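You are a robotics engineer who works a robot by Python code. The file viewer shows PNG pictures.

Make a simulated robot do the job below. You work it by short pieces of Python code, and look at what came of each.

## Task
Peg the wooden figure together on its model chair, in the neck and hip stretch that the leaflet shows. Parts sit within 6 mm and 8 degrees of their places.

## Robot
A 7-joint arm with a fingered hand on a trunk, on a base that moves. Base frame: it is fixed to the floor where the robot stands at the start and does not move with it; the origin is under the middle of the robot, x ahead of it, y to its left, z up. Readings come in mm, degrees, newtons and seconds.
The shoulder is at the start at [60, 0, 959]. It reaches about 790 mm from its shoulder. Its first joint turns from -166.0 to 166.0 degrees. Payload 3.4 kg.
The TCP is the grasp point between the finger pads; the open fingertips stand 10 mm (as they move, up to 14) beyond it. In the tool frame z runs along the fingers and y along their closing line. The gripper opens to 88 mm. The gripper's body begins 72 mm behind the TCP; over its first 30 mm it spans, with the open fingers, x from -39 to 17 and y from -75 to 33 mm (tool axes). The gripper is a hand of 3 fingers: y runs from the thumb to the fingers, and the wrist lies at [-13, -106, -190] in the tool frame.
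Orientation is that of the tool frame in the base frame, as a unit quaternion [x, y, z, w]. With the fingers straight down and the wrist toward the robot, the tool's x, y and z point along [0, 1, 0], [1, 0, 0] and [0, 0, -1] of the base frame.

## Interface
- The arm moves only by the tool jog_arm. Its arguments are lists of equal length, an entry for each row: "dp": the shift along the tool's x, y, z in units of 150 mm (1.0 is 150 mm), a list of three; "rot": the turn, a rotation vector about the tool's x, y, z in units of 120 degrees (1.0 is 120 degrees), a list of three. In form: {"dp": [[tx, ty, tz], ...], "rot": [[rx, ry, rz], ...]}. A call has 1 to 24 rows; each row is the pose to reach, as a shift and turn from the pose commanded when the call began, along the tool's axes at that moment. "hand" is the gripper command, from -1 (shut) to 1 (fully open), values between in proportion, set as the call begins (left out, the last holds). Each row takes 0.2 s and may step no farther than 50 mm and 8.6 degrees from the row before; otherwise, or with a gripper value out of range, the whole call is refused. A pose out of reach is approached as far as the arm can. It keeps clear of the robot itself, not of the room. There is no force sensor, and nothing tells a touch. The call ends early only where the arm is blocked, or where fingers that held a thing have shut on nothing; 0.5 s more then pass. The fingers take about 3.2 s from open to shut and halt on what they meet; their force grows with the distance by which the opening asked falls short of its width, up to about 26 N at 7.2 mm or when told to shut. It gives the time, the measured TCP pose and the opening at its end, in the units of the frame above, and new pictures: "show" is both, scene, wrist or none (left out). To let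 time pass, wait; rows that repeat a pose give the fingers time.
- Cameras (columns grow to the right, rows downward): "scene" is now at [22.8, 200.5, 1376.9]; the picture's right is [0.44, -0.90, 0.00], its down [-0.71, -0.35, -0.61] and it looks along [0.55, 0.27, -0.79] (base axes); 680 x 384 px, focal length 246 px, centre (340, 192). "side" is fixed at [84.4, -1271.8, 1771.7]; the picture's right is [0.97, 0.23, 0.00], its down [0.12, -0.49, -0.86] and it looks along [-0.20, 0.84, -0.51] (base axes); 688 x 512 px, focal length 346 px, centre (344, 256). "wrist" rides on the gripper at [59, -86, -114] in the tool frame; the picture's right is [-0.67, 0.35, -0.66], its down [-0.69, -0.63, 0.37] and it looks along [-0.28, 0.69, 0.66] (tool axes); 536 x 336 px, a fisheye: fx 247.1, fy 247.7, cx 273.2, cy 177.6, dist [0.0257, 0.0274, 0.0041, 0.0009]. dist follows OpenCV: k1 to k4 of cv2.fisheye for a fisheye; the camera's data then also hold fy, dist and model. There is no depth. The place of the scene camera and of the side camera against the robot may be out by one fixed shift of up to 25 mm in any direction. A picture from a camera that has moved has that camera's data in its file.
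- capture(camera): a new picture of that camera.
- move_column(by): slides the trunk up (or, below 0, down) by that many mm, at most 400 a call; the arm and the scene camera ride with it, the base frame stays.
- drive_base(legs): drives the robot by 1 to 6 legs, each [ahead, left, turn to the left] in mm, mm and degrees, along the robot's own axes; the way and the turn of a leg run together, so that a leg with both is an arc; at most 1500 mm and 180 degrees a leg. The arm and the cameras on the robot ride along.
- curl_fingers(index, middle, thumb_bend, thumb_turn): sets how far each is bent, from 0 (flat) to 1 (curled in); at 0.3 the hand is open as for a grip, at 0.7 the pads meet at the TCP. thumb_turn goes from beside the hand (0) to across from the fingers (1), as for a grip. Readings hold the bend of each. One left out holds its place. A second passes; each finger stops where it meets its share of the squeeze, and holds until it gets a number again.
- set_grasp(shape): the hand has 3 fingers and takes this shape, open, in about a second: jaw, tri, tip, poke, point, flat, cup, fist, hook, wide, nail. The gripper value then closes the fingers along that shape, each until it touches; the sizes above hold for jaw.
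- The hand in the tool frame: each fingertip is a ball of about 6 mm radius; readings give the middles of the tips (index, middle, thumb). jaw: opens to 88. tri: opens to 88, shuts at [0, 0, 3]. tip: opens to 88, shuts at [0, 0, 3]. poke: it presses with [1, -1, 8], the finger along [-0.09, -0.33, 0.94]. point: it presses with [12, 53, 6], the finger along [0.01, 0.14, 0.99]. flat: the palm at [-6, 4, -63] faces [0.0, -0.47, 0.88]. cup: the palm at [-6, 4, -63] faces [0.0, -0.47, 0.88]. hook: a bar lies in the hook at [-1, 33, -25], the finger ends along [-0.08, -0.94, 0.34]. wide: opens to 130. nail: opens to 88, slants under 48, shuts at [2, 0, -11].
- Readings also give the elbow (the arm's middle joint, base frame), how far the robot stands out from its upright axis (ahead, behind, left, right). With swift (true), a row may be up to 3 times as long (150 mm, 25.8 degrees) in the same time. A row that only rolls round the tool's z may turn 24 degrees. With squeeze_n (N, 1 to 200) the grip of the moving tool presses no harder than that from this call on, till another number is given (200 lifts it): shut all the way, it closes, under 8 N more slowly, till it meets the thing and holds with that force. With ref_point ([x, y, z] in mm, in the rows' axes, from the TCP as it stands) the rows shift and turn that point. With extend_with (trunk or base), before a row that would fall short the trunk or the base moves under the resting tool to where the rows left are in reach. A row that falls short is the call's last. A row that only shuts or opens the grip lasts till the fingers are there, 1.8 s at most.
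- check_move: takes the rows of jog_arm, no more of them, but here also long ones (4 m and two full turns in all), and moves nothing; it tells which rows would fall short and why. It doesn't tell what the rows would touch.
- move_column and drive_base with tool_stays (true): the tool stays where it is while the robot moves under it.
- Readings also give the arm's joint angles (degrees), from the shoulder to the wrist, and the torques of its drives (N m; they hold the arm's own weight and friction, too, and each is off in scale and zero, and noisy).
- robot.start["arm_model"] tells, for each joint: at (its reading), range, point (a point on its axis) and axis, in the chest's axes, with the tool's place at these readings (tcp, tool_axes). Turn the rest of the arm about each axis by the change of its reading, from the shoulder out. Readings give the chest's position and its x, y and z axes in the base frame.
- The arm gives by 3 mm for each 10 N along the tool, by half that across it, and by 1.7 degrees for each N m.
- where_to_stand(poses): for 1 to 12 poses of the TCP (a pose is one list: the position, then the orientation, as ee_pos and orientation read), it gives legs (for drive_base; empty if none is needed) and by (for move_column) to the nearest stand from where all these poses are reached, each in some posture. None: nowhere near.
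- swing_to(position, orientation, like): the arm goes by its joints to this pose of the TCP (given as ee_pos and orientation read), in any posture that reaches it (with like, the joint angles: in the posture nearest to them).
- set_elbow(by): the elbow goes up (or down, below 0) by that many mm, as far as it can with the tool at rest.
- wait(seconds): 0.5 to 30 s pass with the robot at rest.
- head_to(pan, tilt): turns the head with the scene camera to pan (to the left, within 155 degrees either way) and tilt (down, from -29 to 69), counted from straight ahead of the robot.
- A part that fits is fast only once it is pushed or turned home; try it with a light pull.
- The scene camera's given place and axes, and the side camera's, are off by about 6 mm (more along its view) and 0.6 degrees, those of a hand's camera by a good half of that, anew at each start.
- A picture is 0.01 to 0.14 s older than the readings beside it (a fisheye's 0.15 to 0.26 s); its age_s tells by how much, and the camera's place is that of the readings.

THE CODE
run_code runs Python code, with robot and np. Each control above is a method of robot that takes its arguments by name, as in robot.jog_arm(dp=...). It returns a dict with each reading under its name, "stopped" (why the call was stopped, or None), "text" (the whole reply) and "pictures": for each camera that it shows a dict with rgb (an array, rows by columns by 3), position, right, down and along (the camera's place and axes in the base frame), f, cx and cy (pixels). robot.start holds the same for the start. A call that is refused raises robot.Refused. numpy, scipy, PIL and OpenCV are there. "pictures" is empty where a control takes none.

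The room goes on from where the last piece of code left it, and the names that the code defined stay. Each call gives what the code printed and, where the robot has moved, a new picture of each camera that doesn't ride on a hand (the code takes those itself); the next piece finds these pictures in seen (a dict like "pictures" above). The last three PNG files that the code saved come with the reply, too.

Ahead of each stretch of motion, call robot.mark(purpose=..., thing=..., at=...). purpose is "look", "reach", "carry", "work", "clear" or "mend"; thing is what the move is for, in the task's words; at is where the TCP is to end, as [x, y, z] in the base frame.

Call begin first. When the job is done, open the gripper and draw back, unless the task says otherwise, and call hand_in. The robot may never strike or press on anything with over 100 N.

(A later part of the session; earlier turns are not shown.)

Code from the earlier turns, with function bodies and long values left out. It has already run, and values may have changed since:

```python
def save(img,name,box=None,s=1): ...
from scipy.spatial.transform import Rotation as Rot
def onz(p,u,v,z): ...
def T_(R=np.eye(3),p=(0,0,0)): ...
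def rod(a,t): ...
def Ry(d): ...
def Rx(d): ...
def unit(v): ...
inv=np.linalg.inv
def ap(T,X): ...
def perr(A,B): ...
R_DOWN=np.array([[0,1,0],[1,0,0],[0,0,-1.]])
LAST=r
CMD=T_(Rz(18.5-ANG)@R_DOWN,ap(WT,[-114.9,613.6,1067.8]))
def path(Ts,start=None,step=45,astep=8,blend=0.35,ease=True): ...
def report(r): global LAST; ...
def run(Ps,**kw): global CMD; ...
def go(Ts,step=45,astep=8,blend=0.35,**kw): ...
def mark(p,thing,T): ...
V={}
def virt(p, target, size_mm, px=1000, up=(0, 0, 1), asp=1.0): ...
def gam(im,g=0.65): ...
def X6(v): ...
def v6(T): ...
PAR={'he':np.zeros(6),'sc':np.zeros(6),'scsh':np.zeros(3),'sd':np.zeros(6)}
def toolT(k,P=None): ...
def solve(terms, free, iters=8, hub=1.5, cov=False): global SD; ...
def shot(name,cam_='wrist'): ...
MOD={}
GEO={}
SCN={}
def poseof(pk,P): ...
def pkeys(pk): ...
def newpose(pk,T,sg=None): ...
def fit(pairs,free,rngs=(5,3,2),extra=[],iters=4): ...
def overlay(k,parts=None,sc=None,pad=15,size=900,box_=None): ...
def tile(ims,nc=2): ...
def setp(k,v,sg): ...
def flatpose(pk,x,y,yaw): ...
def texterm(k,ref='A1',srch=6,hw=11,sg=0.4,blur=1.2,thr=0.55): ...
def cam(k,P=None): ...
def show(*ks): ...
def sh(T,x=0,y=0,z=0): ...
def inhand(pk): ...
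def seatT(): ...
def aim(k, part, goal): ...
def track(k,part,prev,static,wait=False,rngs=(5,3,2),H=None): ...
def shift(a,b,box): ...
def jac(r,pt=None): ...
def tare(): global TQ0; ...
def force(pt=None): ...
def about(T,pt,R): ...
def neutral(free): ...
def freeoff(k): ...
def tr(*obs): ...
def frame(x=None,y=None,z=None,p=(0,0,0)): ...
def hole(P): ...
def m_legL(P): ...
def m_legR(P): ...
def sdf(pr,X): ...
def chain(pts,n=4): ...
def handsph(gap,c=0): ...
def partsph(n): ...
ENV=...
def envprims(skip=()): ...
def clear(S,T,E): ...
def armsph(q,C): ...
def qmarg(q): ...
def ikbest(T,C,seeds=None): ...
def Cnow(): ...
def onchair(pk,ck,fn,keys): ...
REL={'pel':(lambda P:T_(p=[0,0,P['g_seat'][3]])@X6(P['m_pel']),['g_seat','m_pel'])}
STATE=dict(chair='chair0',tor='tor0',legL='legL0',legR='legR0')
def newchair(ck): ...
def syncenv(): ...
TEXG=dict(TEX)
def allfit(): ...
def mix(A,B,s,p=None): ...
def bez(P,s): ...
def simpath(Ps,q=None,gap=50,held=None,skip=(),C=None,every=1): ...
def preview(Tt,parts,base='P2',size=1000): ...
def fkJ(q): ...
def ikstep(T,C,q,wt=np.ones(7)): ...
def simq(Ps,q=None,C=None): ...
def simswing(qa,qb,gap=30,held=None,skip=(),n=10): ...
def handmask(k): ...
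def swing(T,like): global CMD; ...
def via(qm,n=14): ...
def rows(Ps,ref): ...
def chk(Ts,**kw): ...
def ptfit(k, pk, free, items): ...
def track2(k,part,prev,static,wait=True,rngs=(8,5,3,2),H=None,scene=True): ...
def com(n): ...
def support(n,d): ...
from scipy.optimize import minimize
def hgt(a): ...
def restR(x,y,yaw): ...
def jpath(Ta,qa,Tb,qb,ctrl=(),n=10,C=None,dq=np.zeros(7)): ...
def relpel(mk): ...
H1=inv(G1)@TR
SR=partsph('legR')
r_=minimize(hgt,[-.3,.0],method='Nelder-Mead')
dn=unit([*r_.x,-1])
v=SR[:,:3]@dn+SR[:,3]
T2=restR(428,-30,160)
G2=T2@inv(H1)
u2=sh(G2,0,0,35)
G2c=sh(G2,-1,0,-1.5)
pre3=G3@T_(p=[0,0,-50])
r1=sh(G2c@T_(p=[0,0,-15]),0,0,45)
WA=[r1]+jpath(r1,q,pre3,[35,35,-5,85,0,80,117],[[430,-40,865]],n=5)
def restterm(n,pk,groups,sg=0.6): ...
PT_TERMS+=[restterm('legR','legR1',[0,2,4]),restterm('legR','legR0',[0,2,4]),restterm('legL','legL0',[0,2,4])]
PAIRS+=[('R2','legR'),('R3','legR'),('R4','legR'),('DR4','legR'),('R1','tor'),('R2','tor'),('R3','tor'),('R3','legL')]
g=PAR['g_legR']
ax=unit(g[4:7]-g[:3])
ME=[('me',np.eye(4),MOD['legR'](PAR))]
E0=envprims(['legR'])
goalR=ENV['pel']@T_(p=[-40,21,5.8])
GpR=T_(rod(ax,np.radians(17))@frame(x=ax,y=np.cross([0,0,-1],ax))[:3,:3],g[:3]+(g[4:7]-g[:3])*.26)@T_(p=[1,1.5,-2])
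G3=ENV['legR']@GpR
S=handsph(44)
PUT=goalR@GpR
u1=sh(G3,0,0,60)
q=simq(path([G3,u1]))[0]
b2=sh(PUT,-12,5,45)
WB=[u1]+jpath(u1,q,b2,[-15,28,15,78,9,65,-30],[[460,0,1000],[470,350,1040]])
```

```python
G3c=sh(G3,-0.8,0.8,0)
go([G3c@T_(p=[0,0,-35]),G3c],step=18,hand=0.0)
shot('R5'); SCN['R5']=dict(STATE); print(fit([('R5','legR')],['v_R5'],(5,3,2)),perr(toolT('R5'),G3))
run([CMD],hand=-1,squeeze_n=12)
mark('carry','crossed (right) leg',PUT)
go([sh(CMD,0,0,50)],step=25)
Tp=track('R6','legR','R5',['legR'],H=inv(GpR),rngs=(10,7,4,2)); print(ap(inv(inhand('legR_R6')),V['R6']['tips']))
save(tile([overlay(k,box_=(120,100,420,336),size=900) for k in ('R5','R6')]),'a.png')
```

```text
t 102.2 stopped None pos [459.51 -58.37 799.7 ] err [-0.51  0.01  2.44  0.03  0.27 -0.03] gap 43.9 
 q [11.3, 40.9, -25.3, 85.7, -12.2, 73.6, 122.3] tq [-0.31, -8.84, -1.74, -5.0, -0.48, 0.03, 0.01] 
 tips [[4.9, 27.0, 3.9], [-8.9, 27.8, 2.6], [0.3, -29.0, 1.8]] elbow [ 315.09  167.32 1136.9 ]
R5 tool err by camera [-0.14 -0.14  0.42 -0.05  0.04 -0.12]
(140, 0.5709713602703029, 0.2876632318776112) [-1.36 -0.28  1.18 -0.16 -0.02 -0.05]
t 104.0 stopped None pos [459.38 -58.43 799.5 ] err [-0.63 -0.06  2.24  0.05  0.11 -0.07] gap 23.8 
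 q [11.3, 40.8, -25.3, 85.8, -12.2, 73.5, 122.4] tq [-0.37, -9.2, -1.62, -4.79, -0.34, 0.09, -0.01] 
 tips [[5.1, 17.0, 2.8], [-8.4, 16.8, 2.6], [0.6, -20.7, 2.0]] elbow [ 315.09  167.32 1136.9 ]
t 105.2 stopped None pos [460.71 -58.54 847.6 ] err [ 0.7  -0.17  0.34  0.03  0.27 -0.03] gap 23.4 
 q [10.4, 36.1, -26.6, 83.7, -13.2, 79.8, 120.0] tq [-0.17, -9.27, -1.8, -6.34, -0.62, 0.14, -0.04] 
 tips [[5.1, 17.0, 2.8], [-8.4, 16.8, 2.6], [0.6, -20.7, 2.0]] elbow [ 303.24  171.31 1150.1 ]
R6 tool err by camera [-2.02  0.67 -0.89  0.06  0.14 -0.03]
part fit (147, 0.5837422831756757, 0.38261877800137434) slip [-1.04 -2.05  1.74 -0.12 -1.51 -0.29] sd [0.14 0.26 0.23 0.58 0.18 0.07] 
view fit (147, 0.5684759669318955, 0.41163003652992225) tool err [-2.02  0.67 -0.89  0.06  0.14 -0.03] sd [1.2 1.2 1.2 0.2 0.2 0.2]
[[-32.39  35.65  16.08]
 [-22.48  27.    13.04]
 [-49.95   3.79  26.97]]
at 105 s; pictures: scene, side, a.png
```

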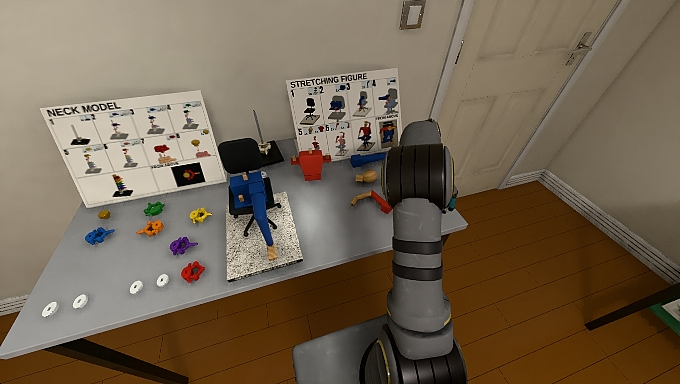

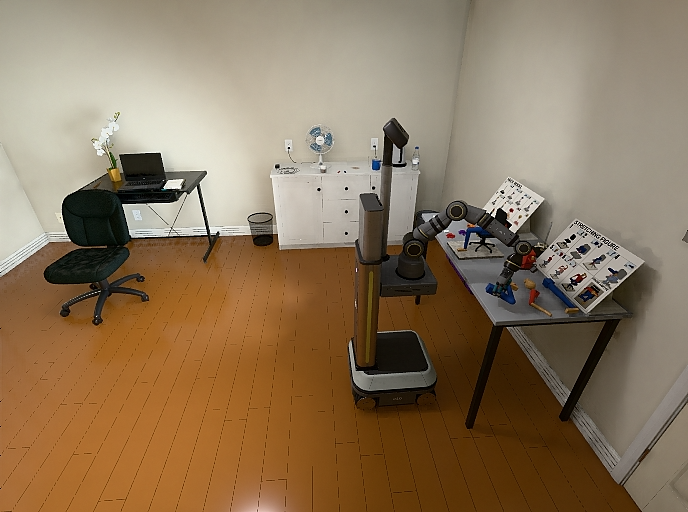

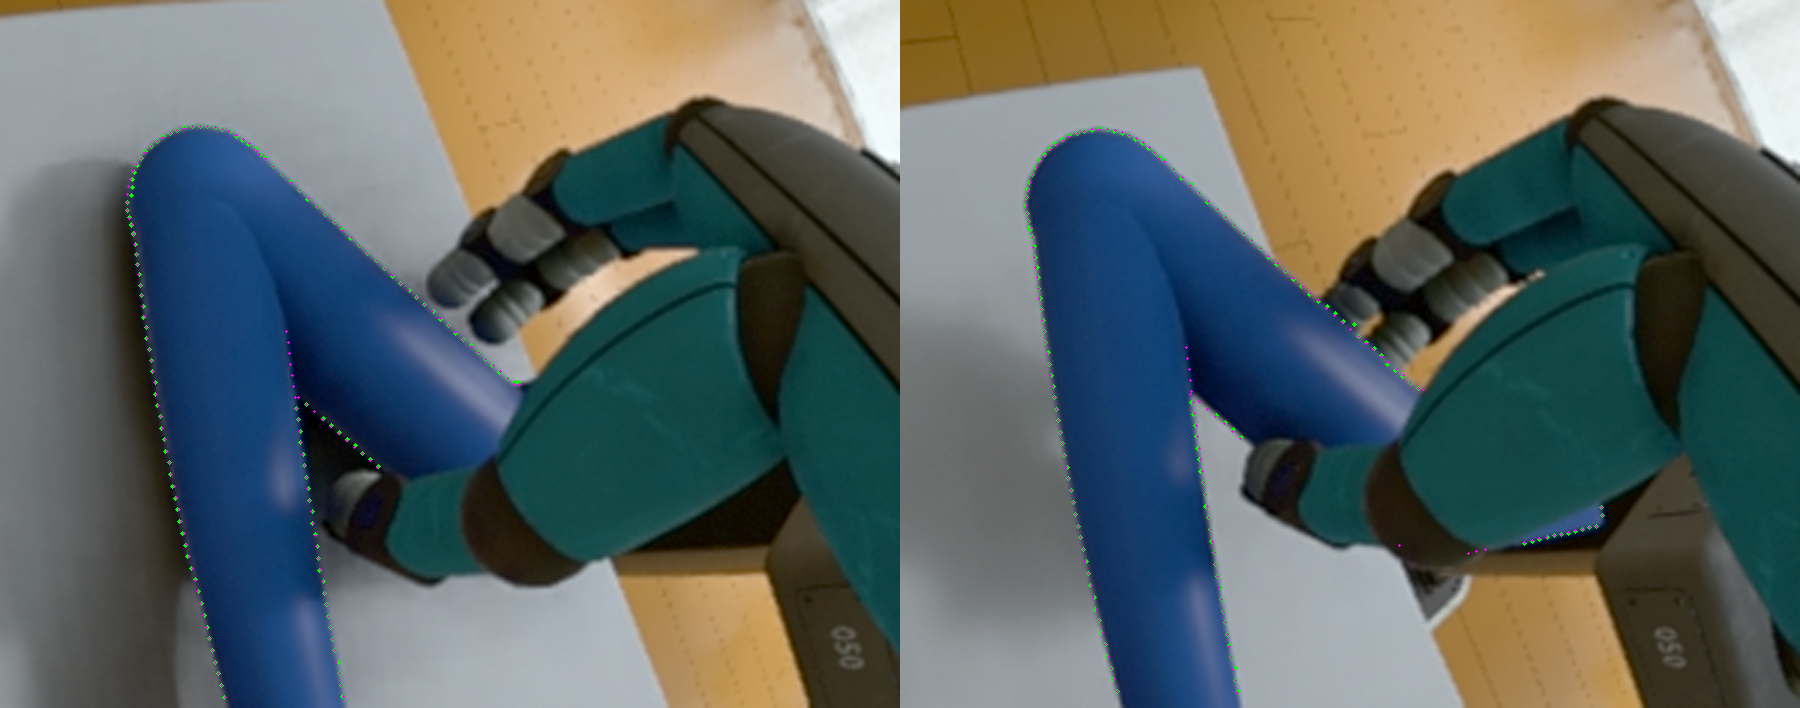

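```python
PAIRS+=[('R5','legR'),('R6','legR')]
H=inhand('legR_R6'); PUT=goalR@inv(H); b2=sh(PUT,-10,4,36)
WB=jpath(CMD,LAST['joint angles'],b2,[-15,28,15,78,9,65,-30],[[460,0,1000],[480,440,1070]])
simpath(path(WB)[-9:],simq(path(WB)[:-9])[0],25,('legR',H),['legR'],every=2)
if chk(WB+[PUT]):
    go(WB,astep=8.4)
    Tp=track2('R7','legR','R6',['chair','pel','legL'])
    print('rel',v6(inv(goalR)@Tp))
    save(tile([overlay('R7',size=1000,box_=(100,60,420,336)),overlay('SR7',['legR','pel'],size=800)]),'a.png')
```

```text
0 [ 492.  366. 1014.] [-8. 12.  7. 80.  5. 84. 24.] 0.0 hand (70.8, 'legL') arm (267.7, 'room') ('part', (68.5, 'legL'))
2 [ 500.  410. 1009.] [-11.  17.  11.  76.   7.  81.  14.] 0.0 hand (51.3, 'legL') arm (243.9, 'legL') ('part', (52.0, 'legL'))
4 [508. 446. 998.] [-12.  21.  14.  72.   8.  78.   2.] 0.0 hand (44.8, 'legL') arm (227.2, 'legL') ('part', (28.9, 'legL'))
6 [517. 472. 982.] [-12.  25.  18.  70.  10.  74. -12.] 0.0 hand (47.8, 'legL') arm (204.4, 'pel') ('part', (16.6, 'legL'))
8 [525. 486. 967.] [-11.  29.  20.  69.  11.  71. -23.] 0.0 hand (45.2, 'pel') arm (185.0, 'pel') ('part', (12.2, 'pel'))
28 rows: every row is in reach
t 110.6 stopped None pos [517.95 472.07 983.2 ] err [ 0.82  0.81  0.57 -0.21 -0.13  0.02] gap 23.0 
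 q [-12.0, 25.7, 17.1, 69.6, 9.6, 74.4, -11.3] tq [-0.41, -9.0, 0.8, -6.71, 0.49, -0.17, -0.01] 
 tips [[5.4, 15.8, 3.6], [-8.4, 16.8, 2.6], [0.2, -19.7, 1.6]] elbow [ 260.66  256.28 1179.9 ]
t 111.9 stopped None pos [524.7  485.35 967.6 ] err [-0.03 -0.85  0.4   0.12  0.05 -0.34] gap 23.0 
 q [-10.7, 28.6, 19.9, 69.0, 11.2, 71.4, -23.2] tq [-0.23, -9.22, 0.89, -6.74, 0.46, -0.13, 0.02] 
 tips [[5.4, 15.8, 3.6], [-8.4, 16.8, 2.6], [0.2, -19.7, 1.6]] elbow [ 273.25  258.25 1171.3 ]
t 112.4 stopped None pos [524.61 485.38 967.7 ] err [-0.12 -0.82  0.5   0.12  0.05 -0.34] gap 23.0 
 q [-10.7, 28.5, 19.9, 69.0, 11.2, 71.4, -23.2] tq [-0.32, -8.95, 0.82, -6.88, 0.45, -0.14, -0.01] 
 tips [[5.4, 15.8, 3.6], [-8.4, 16.8, 2.6], [0.2, -19.7, 1.6]] elbow [ 272.08  258.52 1171.8 ]
R7 tool err by camera [-0.3  -0.27  1.79  0.07  0.2  -0.2 ]
part fit (130, 0.7090984853464112, 0.4655907065239222) slip [ 0.21  1.05 -0.83 -0.32  0.84  0.91] sd [0.15 0.41 0.43 0.96 0.2  0.09] 
view fit (235, 0.7154107022197588, 0.3399586147269175) tool err [-0.87  0.88  0.33  0.18  0.22 -0.24] sd [0.3  0.35 0.23 0.1  0.06 0.06]
with scene (189, 0.6825021714261927, 0.4070574825881866) [ 0.03  0.4  -0.45  0.92  0.04  0.04]
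tips in part [[-33.5, 34.1, 16.2], [-22.5, 26.1, 13.7], [-49.5, 4.0, 27.4]]
rel [-10.44   6.62  34.9    0.78   1.1    0.69]
at 112 s; pictures: scene, side, a.png
```

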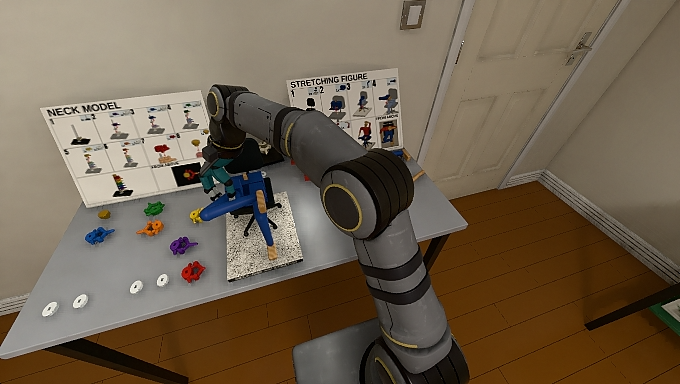

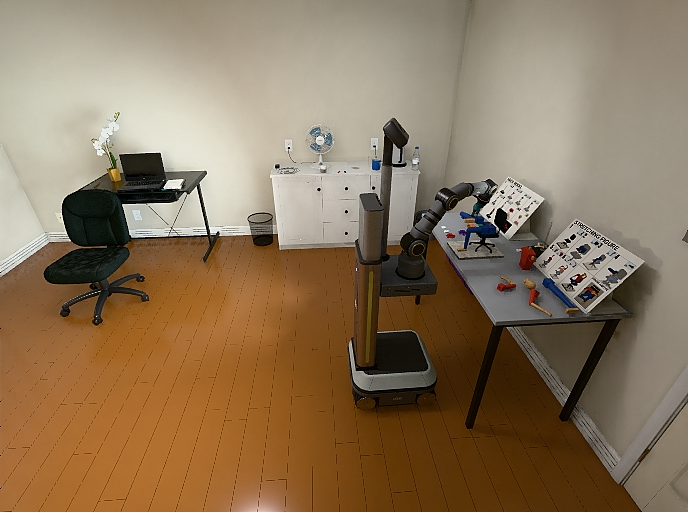

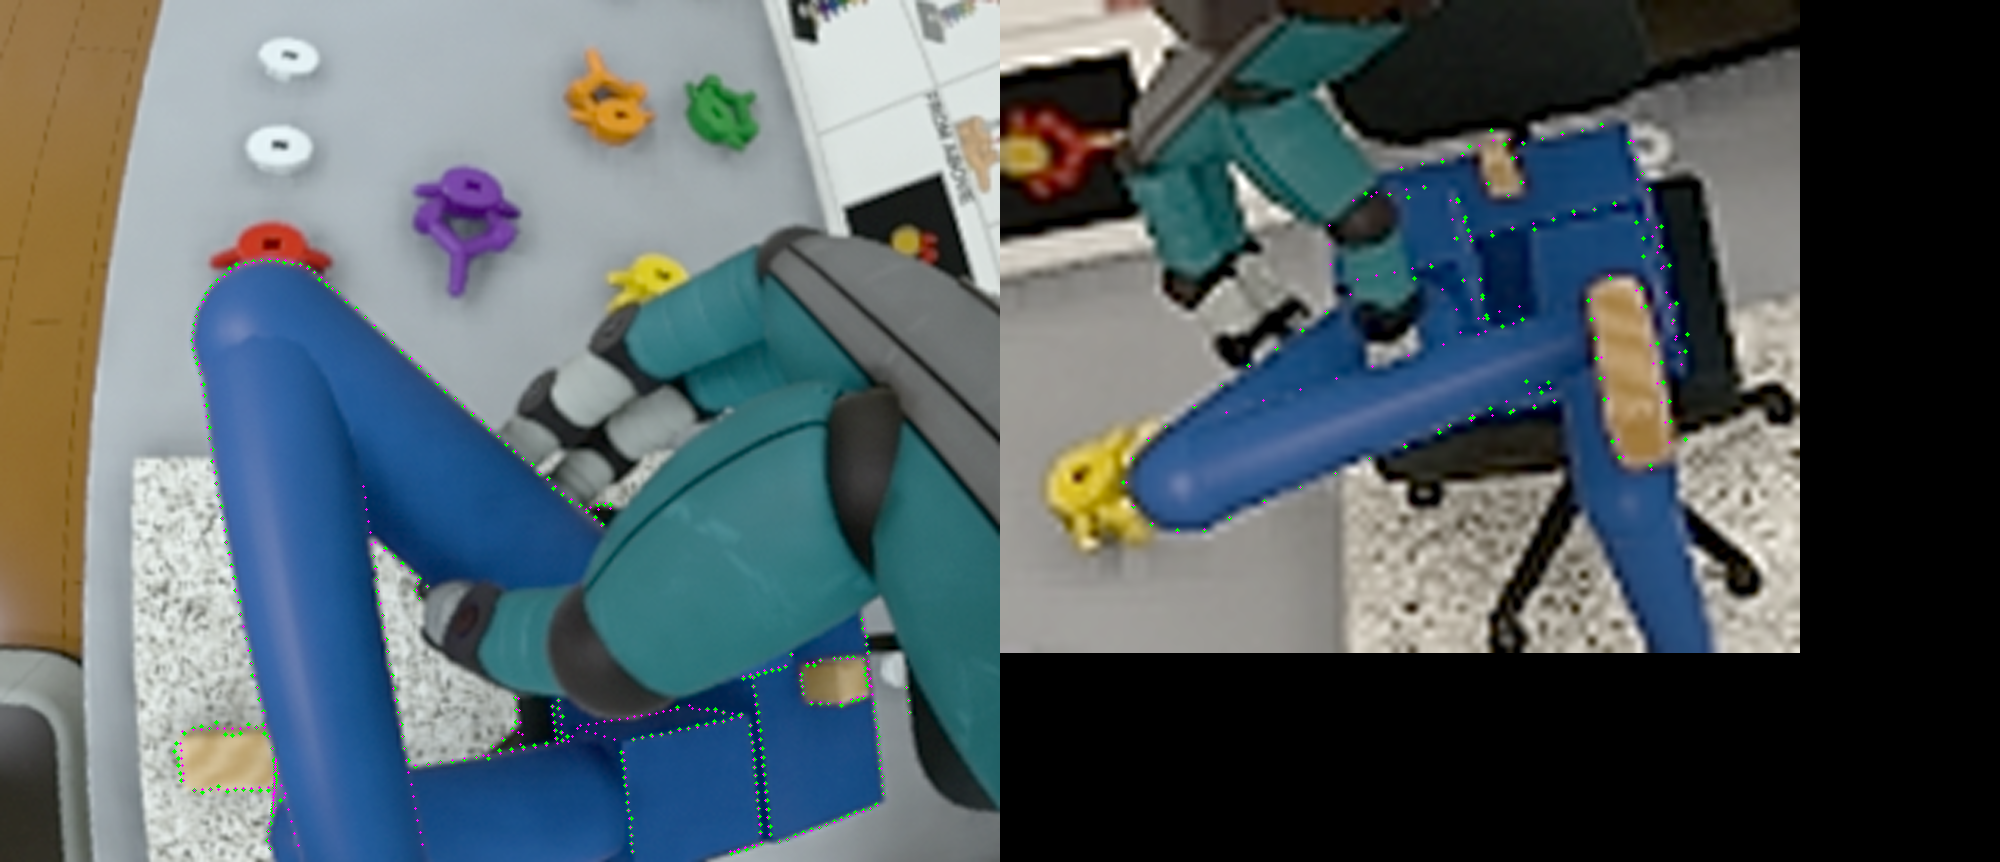

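```python
PAIRS+=[(k,n) for k in ('R7','SR7') for n in ('legR','chair','pel','legL')]; TEXG['R7']=texterm('R7')
allfit(); show('g_hip','g_legR','chair2','m_pel2','m_legL'); syncenv(); goalR=ENV['pel']@T_(p=[-40,21,5.8])
print('rel',v6(inv(goalR)@poseof('legR_R7',PAR)),SD['h_legR_R7'])
T1=aim('R7','legR',sh(goalR,0,0,18.5))
go([sh(T1,-1,0,5),T1],step=8,astep=2)
Tp=track2('R8','legR','R7',['chair','pel','legL'],rngs=(4,3,2))
print('rel',v6(inv(goalR)@Tp)); tare()
save(tile([overlay('R8',size=1000,box_=(100,60,420,336)),overlay('SR8',['legR','pel'],size=800)]),'a.png')
```

```text
(11136, 0.5795050908900633, 0.24056127045859937)
g_hip [17.7  16.91 32.6 ] +- [0.06 0.05 0.11]
g_legR [-24.47   3.33  16.92  15.96 -81.64  52.1   34.37  13.65  12.99 -72.61 -37.76  42.44   9.07] +- [0.49 0.43 0.21 0.06 0.31 0.39 0.35 0.05 0.06 0.56 4.92 0.56 0.23]
chair2 [613.55 443.81   1.53] +- [0.55 0.49 0.1 ]
m_pel2 [-0.04  0.6   0.39  0.14 -0.21  0.7 ] +- [0.29 0.18 0.27 0.17 0.17 0.19]
m_legL [ 0.61 -0.53  0.32 -0.27 -0.88 -1.  ] +- [0.25 0.15 0.3  0.18 0.26 0.2 ]
rel [-10.67   6.59  34.95   0.51   1.01   0.48] [0.41 0.45 0.57 0.63 0.34 0.26]
t 113.8 stopped None pos [536.81 480.86 951.  ] err [ 1.3   0.22  1.05  0.11  0.24 -0.18] gap 22.8 
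 q [-10.4, 30.1, 19.4, 69.6, 10.4, 68.7, -24.4] tq [0.03, -9.36, 1.0, -6.79, 0.53, -0.19, -0.04] 
 tips [[5.4, 15.8, 3.6], [-7.8, 16.6, 2.9], [0.9, -20.8, 2.2]] elbow [ 281.61  259.78 1168.3 ]
t 114.3 stopped None pos [536.65 480.7  951.1 ] err [ 1.15  0.06  1.15  0.11  0.24 -0.18] gap 22.8 
 q [-10.4, 30.1, 19.4, 69.7, 10.5, 68.7, -24.4] tq [-0.45, -9.19, 0.97, -6.92, 0.43, -0.12, 0.01] 
 tips [[5.4, 15.8, 3.6], [-7.8, 16.6, 2.9], [0.9, -20.8, 2.2]] elbow [ 281.61  259.78 1168.3 ]
R8 tool err by camera [ 0.39  0.95  0.82  0.21  0.19 -0.35]
part fit (131, 0.8305975476260311, 0.3625598366847871) slip [-1.24 -1.03  0.34 -1.02  0.03 -1.38] sd [0.17 0.37 0.36 0.84 0.2  0.09] 
view fit (252, 0.6736683127584479, 0.26439281937292725) tool err [ 0.32  1.52  0.53  0.23  0.26 -0.26] sd [0.25 0.3  0.2  0.09 0.05 0.06]
with scene (187, 0.7080533716934934, 0.327346556234558) [ 0.1   0.31 -0.19  0.62 -0.08  0.06]
tips in part [[-33.0, 34.1, 16.5], [-22.5, 26.5, 13.8], [-49.6, 3.0, 27.4]]
rel [ 0.09  0.08 18.67 -0.36 -0.02 -1.37]
at 114 s; pictures: scene, side, a.png
```

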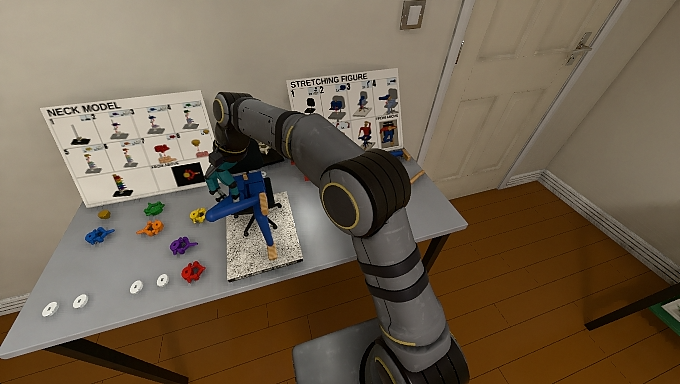

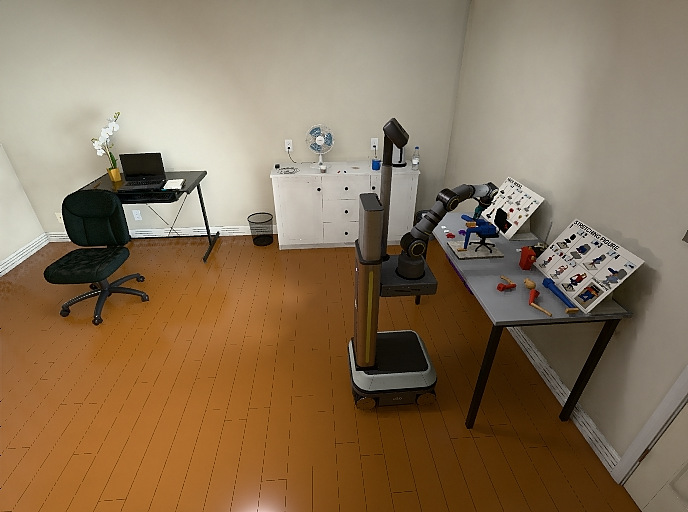

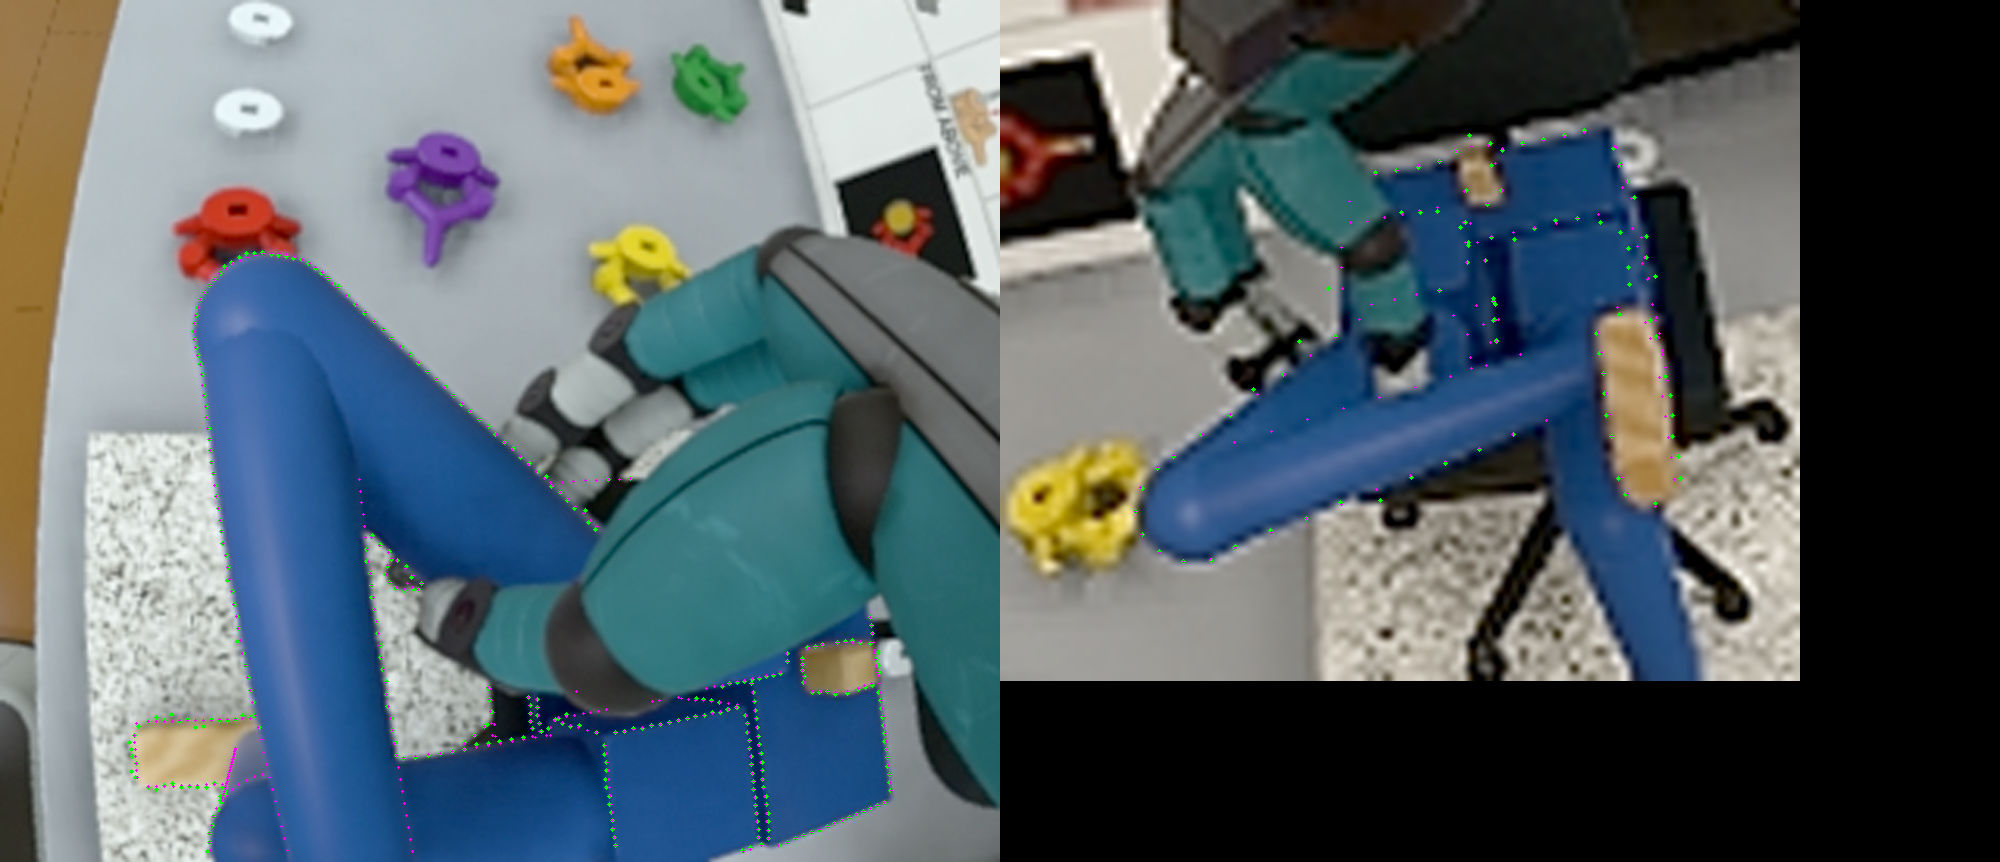

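```python
T1=aim('R8','legR',sh(goalR,0,0,16.5)@T_(Ry(0.5)))
mark('work','crossed (right) leg',sh(T1,0,0,-17))
run([T1]+path([sh(T1,0,0,-9)],T1,step=3))
print('F',force())
Tp=track2('R9','legR','R8',['chair','pel','legL'],wait=False,rngs=(6,4,2))
print('rel',v6(inv(goalR)@Tp))
```

```text
t 115.9 stopped None pos [536.54 479.37 940.3 ] err [ 1.27 -0.21  1.07  0.03  0.04 -0.09] gap 22.8 
 q [-9.7, 30.7, 19.8, 70.8, 10.9, 68.0, -26.6] tq [-0.23, -9.42, 0.95, -6.67, 0.42, -0.14, 0.0] 
 tips [[5.4, 15.8, 3.6], [-7.8, 16.6, 2.9], [0.9, -20.8, 2.2]] elbow [ 282.68  255.55 1164.1 ]
F [0.03 0.16 0.17]
R9 tool err by camera [ 1.14  0.59  0.17  0.02  0.04 -0.05]
part fit (129, 0.6738032161093003, 0.37728370388957344) slip [ 0.41  0.21  0.78 -0.38 -0.85  0.49] sd [0.16 0.37 0.36 0.85 0.2  0.09] 
view fit (234, 0.5650332491046797, 0.2772921843323689) tool err [ 0.05  0.63  1.05 -0.05  0.17 -0.07] sd [0.24 0.27 0.19 0.09 0.05 0.06]
with scene (187, 0.7144128907682158, 0.42322212090431477) [ 0.11  0.21 -0.16  0.51 -0.11  0.02]
tips in part [[-32.9, 34.0, 16.3], [-22.5, 26.3, 13.5], [-49.7, 3.1, 27.6]]
rel [ 0.35 -0.42  8.76 -0.14 -0.54  0.71]
at 116 s; pictures: scene, side
```

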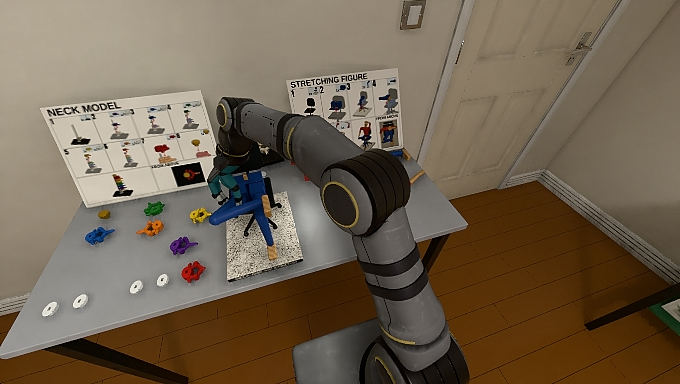

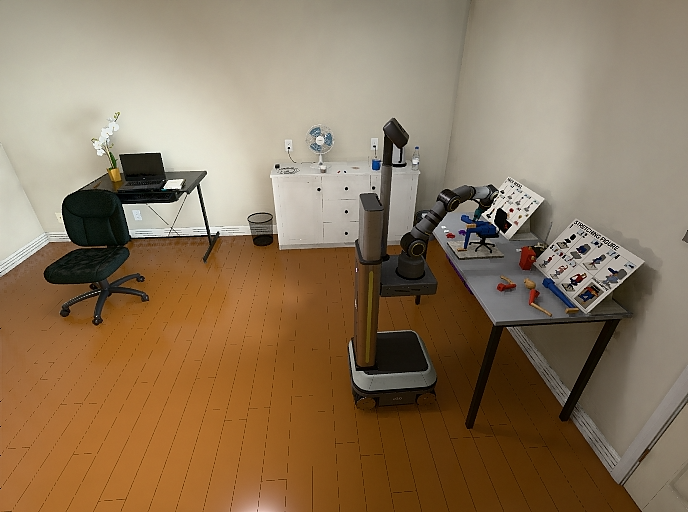

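```python
T1=sh(about(CMD,goalR[:3,3],Ry(1.8)@Rx(0.6)),-0.3,0.3,-13.5)
go([T1],step=3)
print('F',force())
Tp=track2('R10','legR','R9',['chair','pel','legL'],wait=False,rngs=(6,4,2))
print('rel',v6(inv(goalR)@Tp))
```

```text
t 117.2 stopped None pos [536.78 480.44 929.3 ] err [ 0.83  0.89  2.25 -0.05 -0.19 -0.07] gap 22.6 
 q [-9.4, 32.7, 19.9, 70.3, 11.6, 68.0, -27.1] tq [0.7, -7.3, 0.01, -5.66, -0.35, -0.26, -0.15] 
 tips [[5.0, 14.5, 4.1], [-7.7, 16.2, 2.7], [2.1, -21.3, 3.2]] elbow [ 293.32  258.98 1156.5 ]
F [-1.35  1.62  4.75]
R10 tool err by camera [-0.74  0.78  2.08 -0.01 -0.08 -0.03]
part fit (132, 0.6961894940516556, 0.37141304263414565) slip [ 0.33 -1.07  2.92 -1.47 -2.7  -0.92] sd [0.17 0.32 0.35 0.73 0.23 0.07] 
view fit (218, 0.589961755621686, 0.26160781995974586) tool err [-0.01  1.52  3.19 -0.19 -0.31  0.01] sd [0.23 0.24 0.19 0.09 0.05 0.06]
with scene (189, 0.6975978248241362, 0.39944346406313913) [ 0.17  0.21 -0.08  0.33 -0.27  0.01]
tips in part [[-33.9, 32.7, 15.8], [-23.1, 26.4, 12.8], [-50.4, 2.9, 27.0]]
rel [ 1.02 -0.22  0.56 -0.75 -2.22 -0.13]
at 117 s; pictures: scene, side
```

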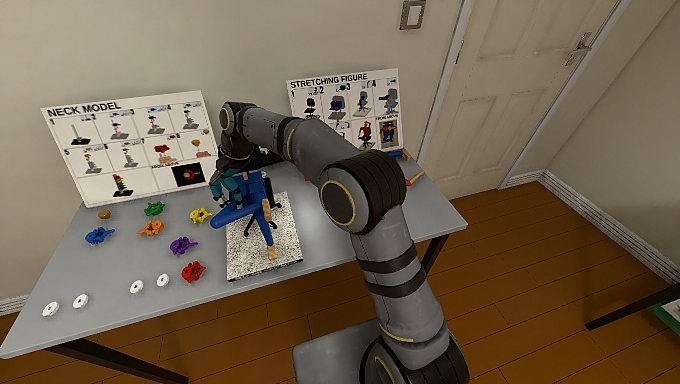

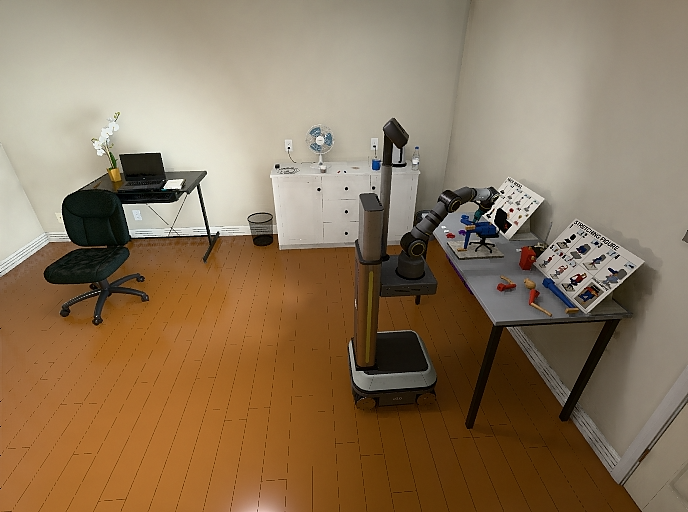

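```python
N=sh(CMD,0,0,2); r1=N@T_(p=[0,0,-45]); 
ENV['legR']=Tp; Ea=envprims()
GpT=T_(R_DOWN,[0,0,87])@T_(p=[1,2,-2.5]); GT=ENV['tor']@GpT; preT=sh(GT,0,0,60)
r2=mix(r1,preT,0.25,[535,450,1030])
WA=[r1,r2,mix(r1,preT,0.65,[620,290,1020]),preT]
print([clear(handsph(42,-1),poseof('legR_R10',PAR)@inv(inhand('legR_R10'))@T_(p=[0,0,-d]),Ea) for d in (0,10,20,30,45)])
simpath(path(WA+[GT],N),None,55,every=2)
if chk(WA+[GT,sh(GT,0,0,200),sh(ENV['pel']@T_(p=[0,0,39.5])@GpT,0,0,30)]):
    mark('clear','crossed (right) leg',r1)
    run([N]); run([N],hand=-0.05)
    go([r1],step=20)
    shot('R11')
    mark('reach','torso',GT)
    go(WA[1:],hand=0.4); report(robot.wait(seconds=.5))
    shot('T1'); shot('ST1','scene')
    save(V['R11']['rgb'],'a.png',None,2); save(V['T1']['rgb'],'b.png',None,2)
```

```text
[(2.2, 'legR', [0.0, -28.0, 3.0]), (4.0, 'legR', [0.0, -28.0, 3.0]), (8.9, 'legR', [0.0, -28.0, 3.0]), (12.9, 'legR', [-9.0, 26.0, 3.0]), (20.0, 'legR', [-9.0, 26.0, 3.0])]
0 [546. 482. 952.] [-11.  35.  20.  63.  11.  73. -25.] 0.0 hand (15.8, 'legR') arm (157.9, 'legR') 
2 [ 541.  461. 1010.] [-10.  25.  17.  66.   9.  73. -16.] 0.0 hand (48.5, 'legR') arm (213.7, 'legR') 
4 [ 559.  404. 1027.] [ -7.  17.  13.  73.   8.  69. -11.] 0.0 hand (56.3, 'chair') arm (267.0, 'room') 
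6 [ 599.  331. 1022.] [ -2.  16.   8.  75.   6.  63. -10.] 0.0 hand (59.2, 'chair') arm (267.0, 'room') 
8 [651. 282. 999.] [-1. 22.  4. 72.  2. 56. -3.] 0.0 hand (97.8, 'chair') arm (267.0, 'room') 
10 [717. 260. 954.] [-4. 35. -2. 62. -4. 49.  9.] 0.0 hand (40.9, 'tor') arm (206.0, 'legR') 
12 [753. 248. 891.] [-6. 45. -6. 58. -6. 41. 17.] 0.0 hand (6.7, 'tor') arm (164.2, 'tor') 
13 [753. 248. 870.] [-6. 46. -6. 60. -7. 38. 18.] 0.0 hand (6.1, 'tor') arm (146.2, 'tor') 
23 rows: would fall short: row 16, 17, 18 (row 16: the arm is stretched; short by 5.0 mm and 0.0 degrees; another posture of the arm reaches the last pose; with extend_with the robot looks for a place from which the rows are in reach)
at 117 s; pictures: scene, side
```

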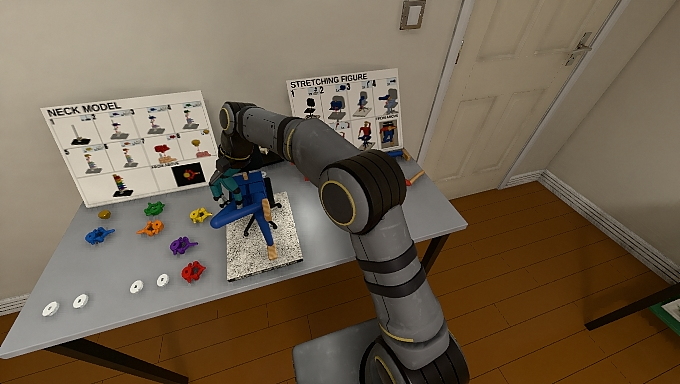

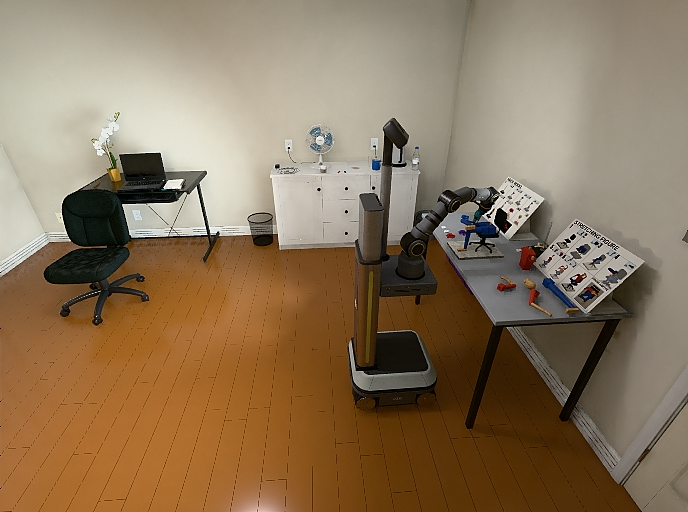

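```python
if chk(WA+[GT,sh(GT,-10,0,40),sh(GT,-110,50,190),sh(ENV['pel']@T_(p=[0,0,39.5])@GpT,0,0,30)]):
    mark('clear','crossed (right) leg',r1)
    run([N]); run([N],hand=-0.05)
    go([r1],step=20)
    shot('R11')
    mark('reach','torso',GT)
    go(WA[1:],hand=0.4); report(robot.wait(seconds=.5))
    shot('T1'); shot('ST1','scene')
    save(V['R11']['rgb'],'a.png',None,2); save(V['T1']['rgb'],'b.png',None,2)
```

```text
22 rows: every row is in reach
t 117.6 stopped None pos [536.78 480.44 929.4 ] err [ 0.83  0.89  0.35 -0.1  -0.04 -0.06] gap 22.6 
 q [-9.3, 32.7, 19.9, 70.2, 11.7, 68.1, -27.0] tq [0.41, -8.49, 0.05, -6.16, -0.32, -0.21, -0.05] 
 tips [[5.0, 14.5, 4.1], [-7.7, 16.2, 2.7], [0.9, -20.6, 2.2]] elbow [ 293.32  258.98 1156.5 ]
t 119.0 stopped None pos [537.11 479.18 930.1 ] err [ 1.17 -0.37  1.05 -0.18  0.04  0.05] gap 41.9 
 q [-9.3, 32.7, 19.9, 70.2, 11.6, 68.3, -27.0] tq [-0.34, -8.95, 1.0, -6.35, 0.37, -0.13, -0.04] 
 tips [[4.8, 27.3, 3.4], [-9.3, 27.3, 2.9], [1.3, -28.1, 3.1]] elbow [ 293.32  258.98 1156.5 ]
t 120.3 stopped None pos [554.58 483.27 971.7 ] err [ 1.2  -0.55  1.38 -0.18  0.04  0.05] gap 42.3 
 q [-11.8, 37.8, 19.2, 54.2, 9.7, 78.5, -24.0] tq [-0.6, -9.36, 0.9, -6.61, 0.33, -0.08, 0.01] 
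 tips [[4.8, 27.3, 3.4], [-9.3, 27.3, 2.9], [-0.2, -27.8, 2.8]] elbow [ 305.63  268.91 1144.6 ]
R11 tool err by camera [ 1.76  0.69  0.65 -0.21  0.02 -0.05]
t 123.8 stopped None pos [756.41 249.33 931.7 ] err [ 3.41  0.93  1.56  0.2   0.12 -0.17] gap 62.0 
 q [-5.6, 46.0, -5.0, 49.3, -5.7, 48.9, 15.8] tq [-0.61, -10.61, -0.46, -7.18, -0.11, -0.28, 0.05] 
 tips [[4.7, 36.5, 3.2], [-8.5, 37.0, 3.2], [-0.1, -37.1, 2.4]] elbow [ 336.76  238.19 1115.6 ]
t 124.3 stopped None pos [756.51 249.3  931.6 ] err [ 3.5   0.9   1.46  0.2   0.12 -0.17] gap 62.0 
 q [-5.6, 46.0, -5.0, 49.3, -5.7, 48.9, 15.8] tq [-0.36, -10.9, -0.45, -6.66, -0.09, -0.35, 0.0] 
 tips [[4.7, 36.5, 3.2], [-8.5, 37.0, 3.2], [-0.1, -37.1, 2.4]] elbow [ 339.52  237.31 1112.  ]
T1 tool err by camera [ 5.18  1.52  0.17  0.15  0.01 -0.11]
at 124 s; pictures: scene, side, a.png, b.png
```

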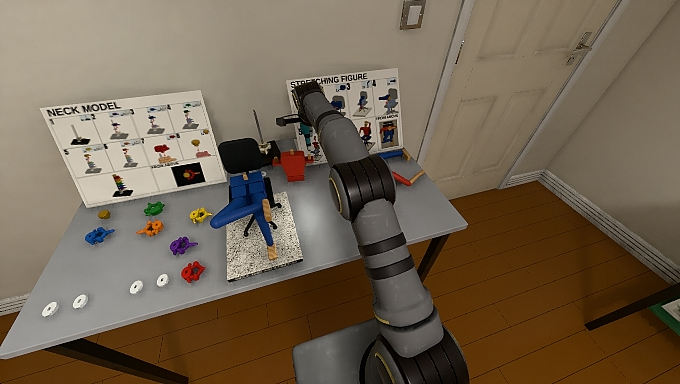

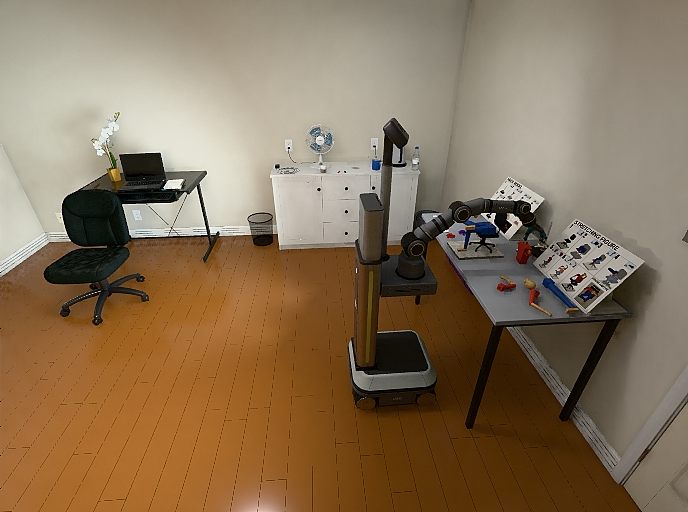

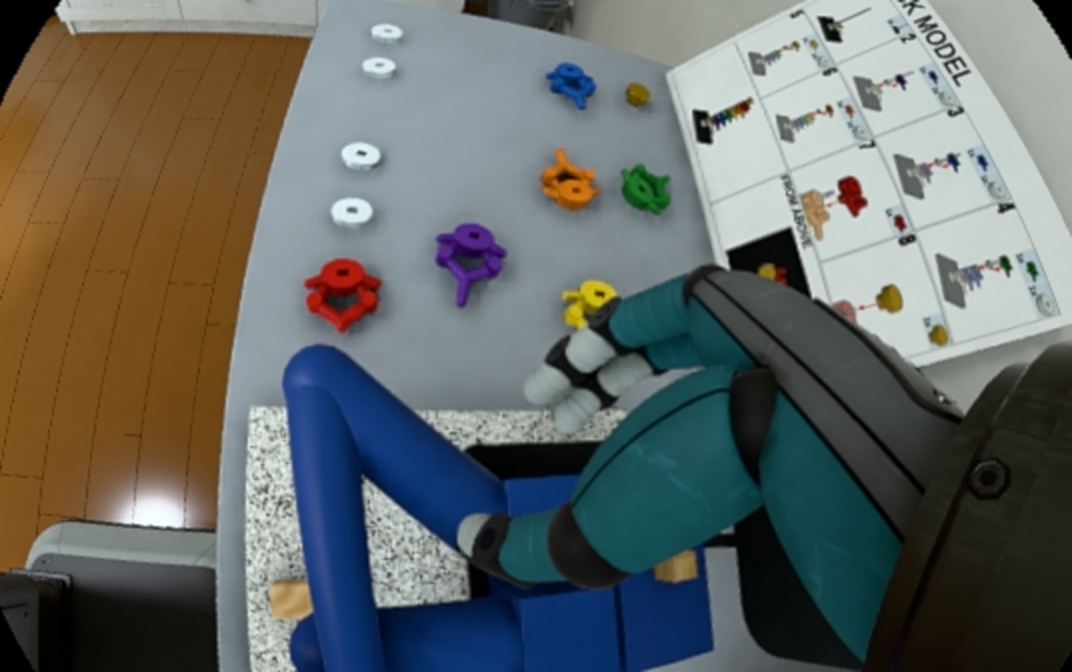

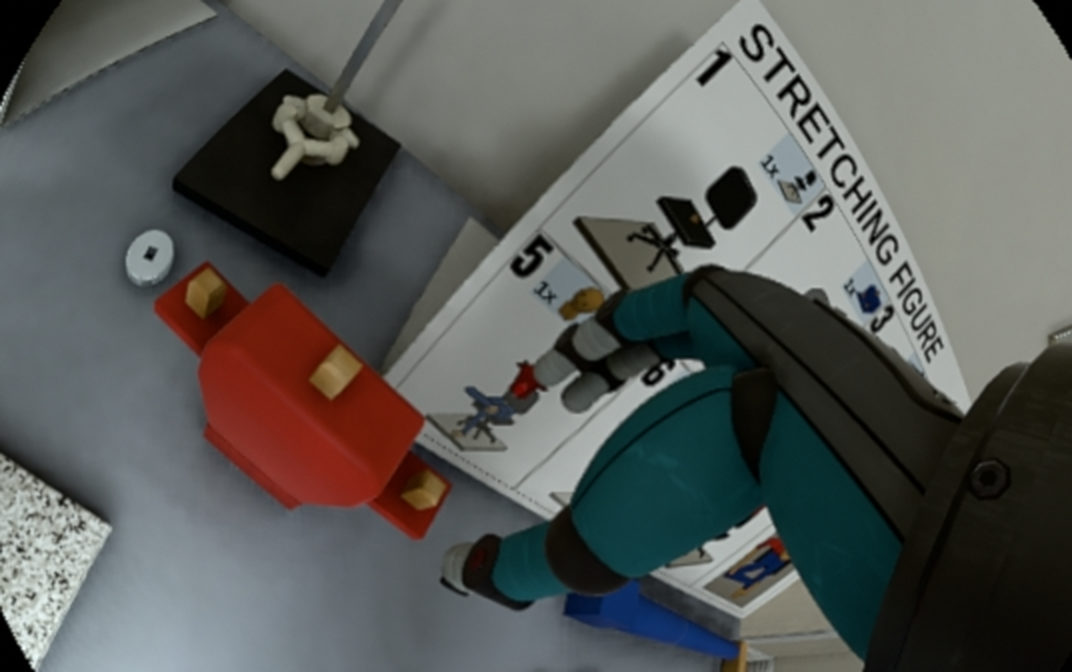

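```python
print('my path vs old torso place',min(clear(handsph(62),T,[('tor',inv(ENV['tor']),MOD['tor'](PAR))])[0] for T in path(WA[1:],r1,step=10)))
setp('m_legR',[1,0,.5,0,-2,0],[1,1,1,3,3,3]); setp('m_legL3',PAR['m_legL'],[.5,.5,.5,1,1,1]); setp('m_pel3',PAR['m_pel2'],[.3,.3,.2,.2,.2,1])
def mkrel(mp,ml,mr):
    REL['pel']=(relpel(mp),['g_seat',mp])
    REL['legL']=(lambda P:relpel(mp)(P)@T_(p=[-40,-21,5.8])@X6(P[ml]),['g_seat',mp,ml])
    REL['legR']=(lambda P:relpel(mp)(P)@T_(p=[-40,21,5.8])@X6(P[mr]),['g_seat',mp,mr])
mkrel('m_pel3','m_legL3','m_legR'); newchair('chair3')
a_=onz(cam('T1'),207/2,284/2,878.5); b_=onz(cam('T1'),433/2,488/2,878.5); print(a_,b_)
flatpose('tor1',*((a_+b_)/2)[:2],np.degrees(np.arctan2(-(a_-b_)[0],(a_-b_)[1]))); STATE['tor']='tor1'
for k in ('R11','T1','ST1'): SCN[k]=dict(STATE)
np_=[('R11',n) for n in ('chair','pel','legL','legR')]+[('T1','tor')]+[('ST1',n) for n in STATE]
TEXG['R11']=texterm('R11'); TEXG['T1']=texterm('T1')
print(fit(np_,['v_R11','v_T1','v_ST1','chair3','m_legR','m_legL3','m_pel3','tor1'],(6,4,2),[TEXG['R11'],TEXG['T1']]))
show('tor0','tor1','chair2','chair3','m_legR','m_legL3','m_pel3')
save(overlay('T1',['tor'],size=1000),'a.png')
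sd_=shot('DT1','side')
save(np.concatenate([V['D0']['rgb'][170:330,410:650],sd_['rgb'][170:330,410:650]],1),'b.png',None,4)
save(gam(virt(cam('T1'),ap(poseof('tor1',PAR),[0,0,80]),150,1000)['rgb']),'c.png')
```

```text
my path vs old torso place 31.8
[771.4  361.19 878.5 ] [755.46 252.4  878.5 ]
(802, 0.6466992996465087, 0.31360085626266393)
tor0 [750.87 247.74  -9.26] +- None
tor1 [764.25 306.54  -8.55] +- [0.98 0.91 0.21]
chair2 [613.55 443.81   1.53] +- None
chair3 [615.55 443.78   1.59] +- [0.88 0.84 0.19]
m_legR [ 1.15 -0.29  0.44 -0.31 -3.84  0.34] +- [0.26 0.24 0.49 0.47 0.36 0.21]
m_legL3 [ 0.83 -0.69  0.13 -0.27 -0.75 -0.55] +- [0.17 0.22 0.33 0.26 0.26 0.27]
m_pel3 [-0.04  0.62  0.41  0.26 -0.13  0.43] +- [0.17 0.17 0.18 0.17 0.16 0.22]
at 124 s; pictures: a.png, b.png, c.png
```

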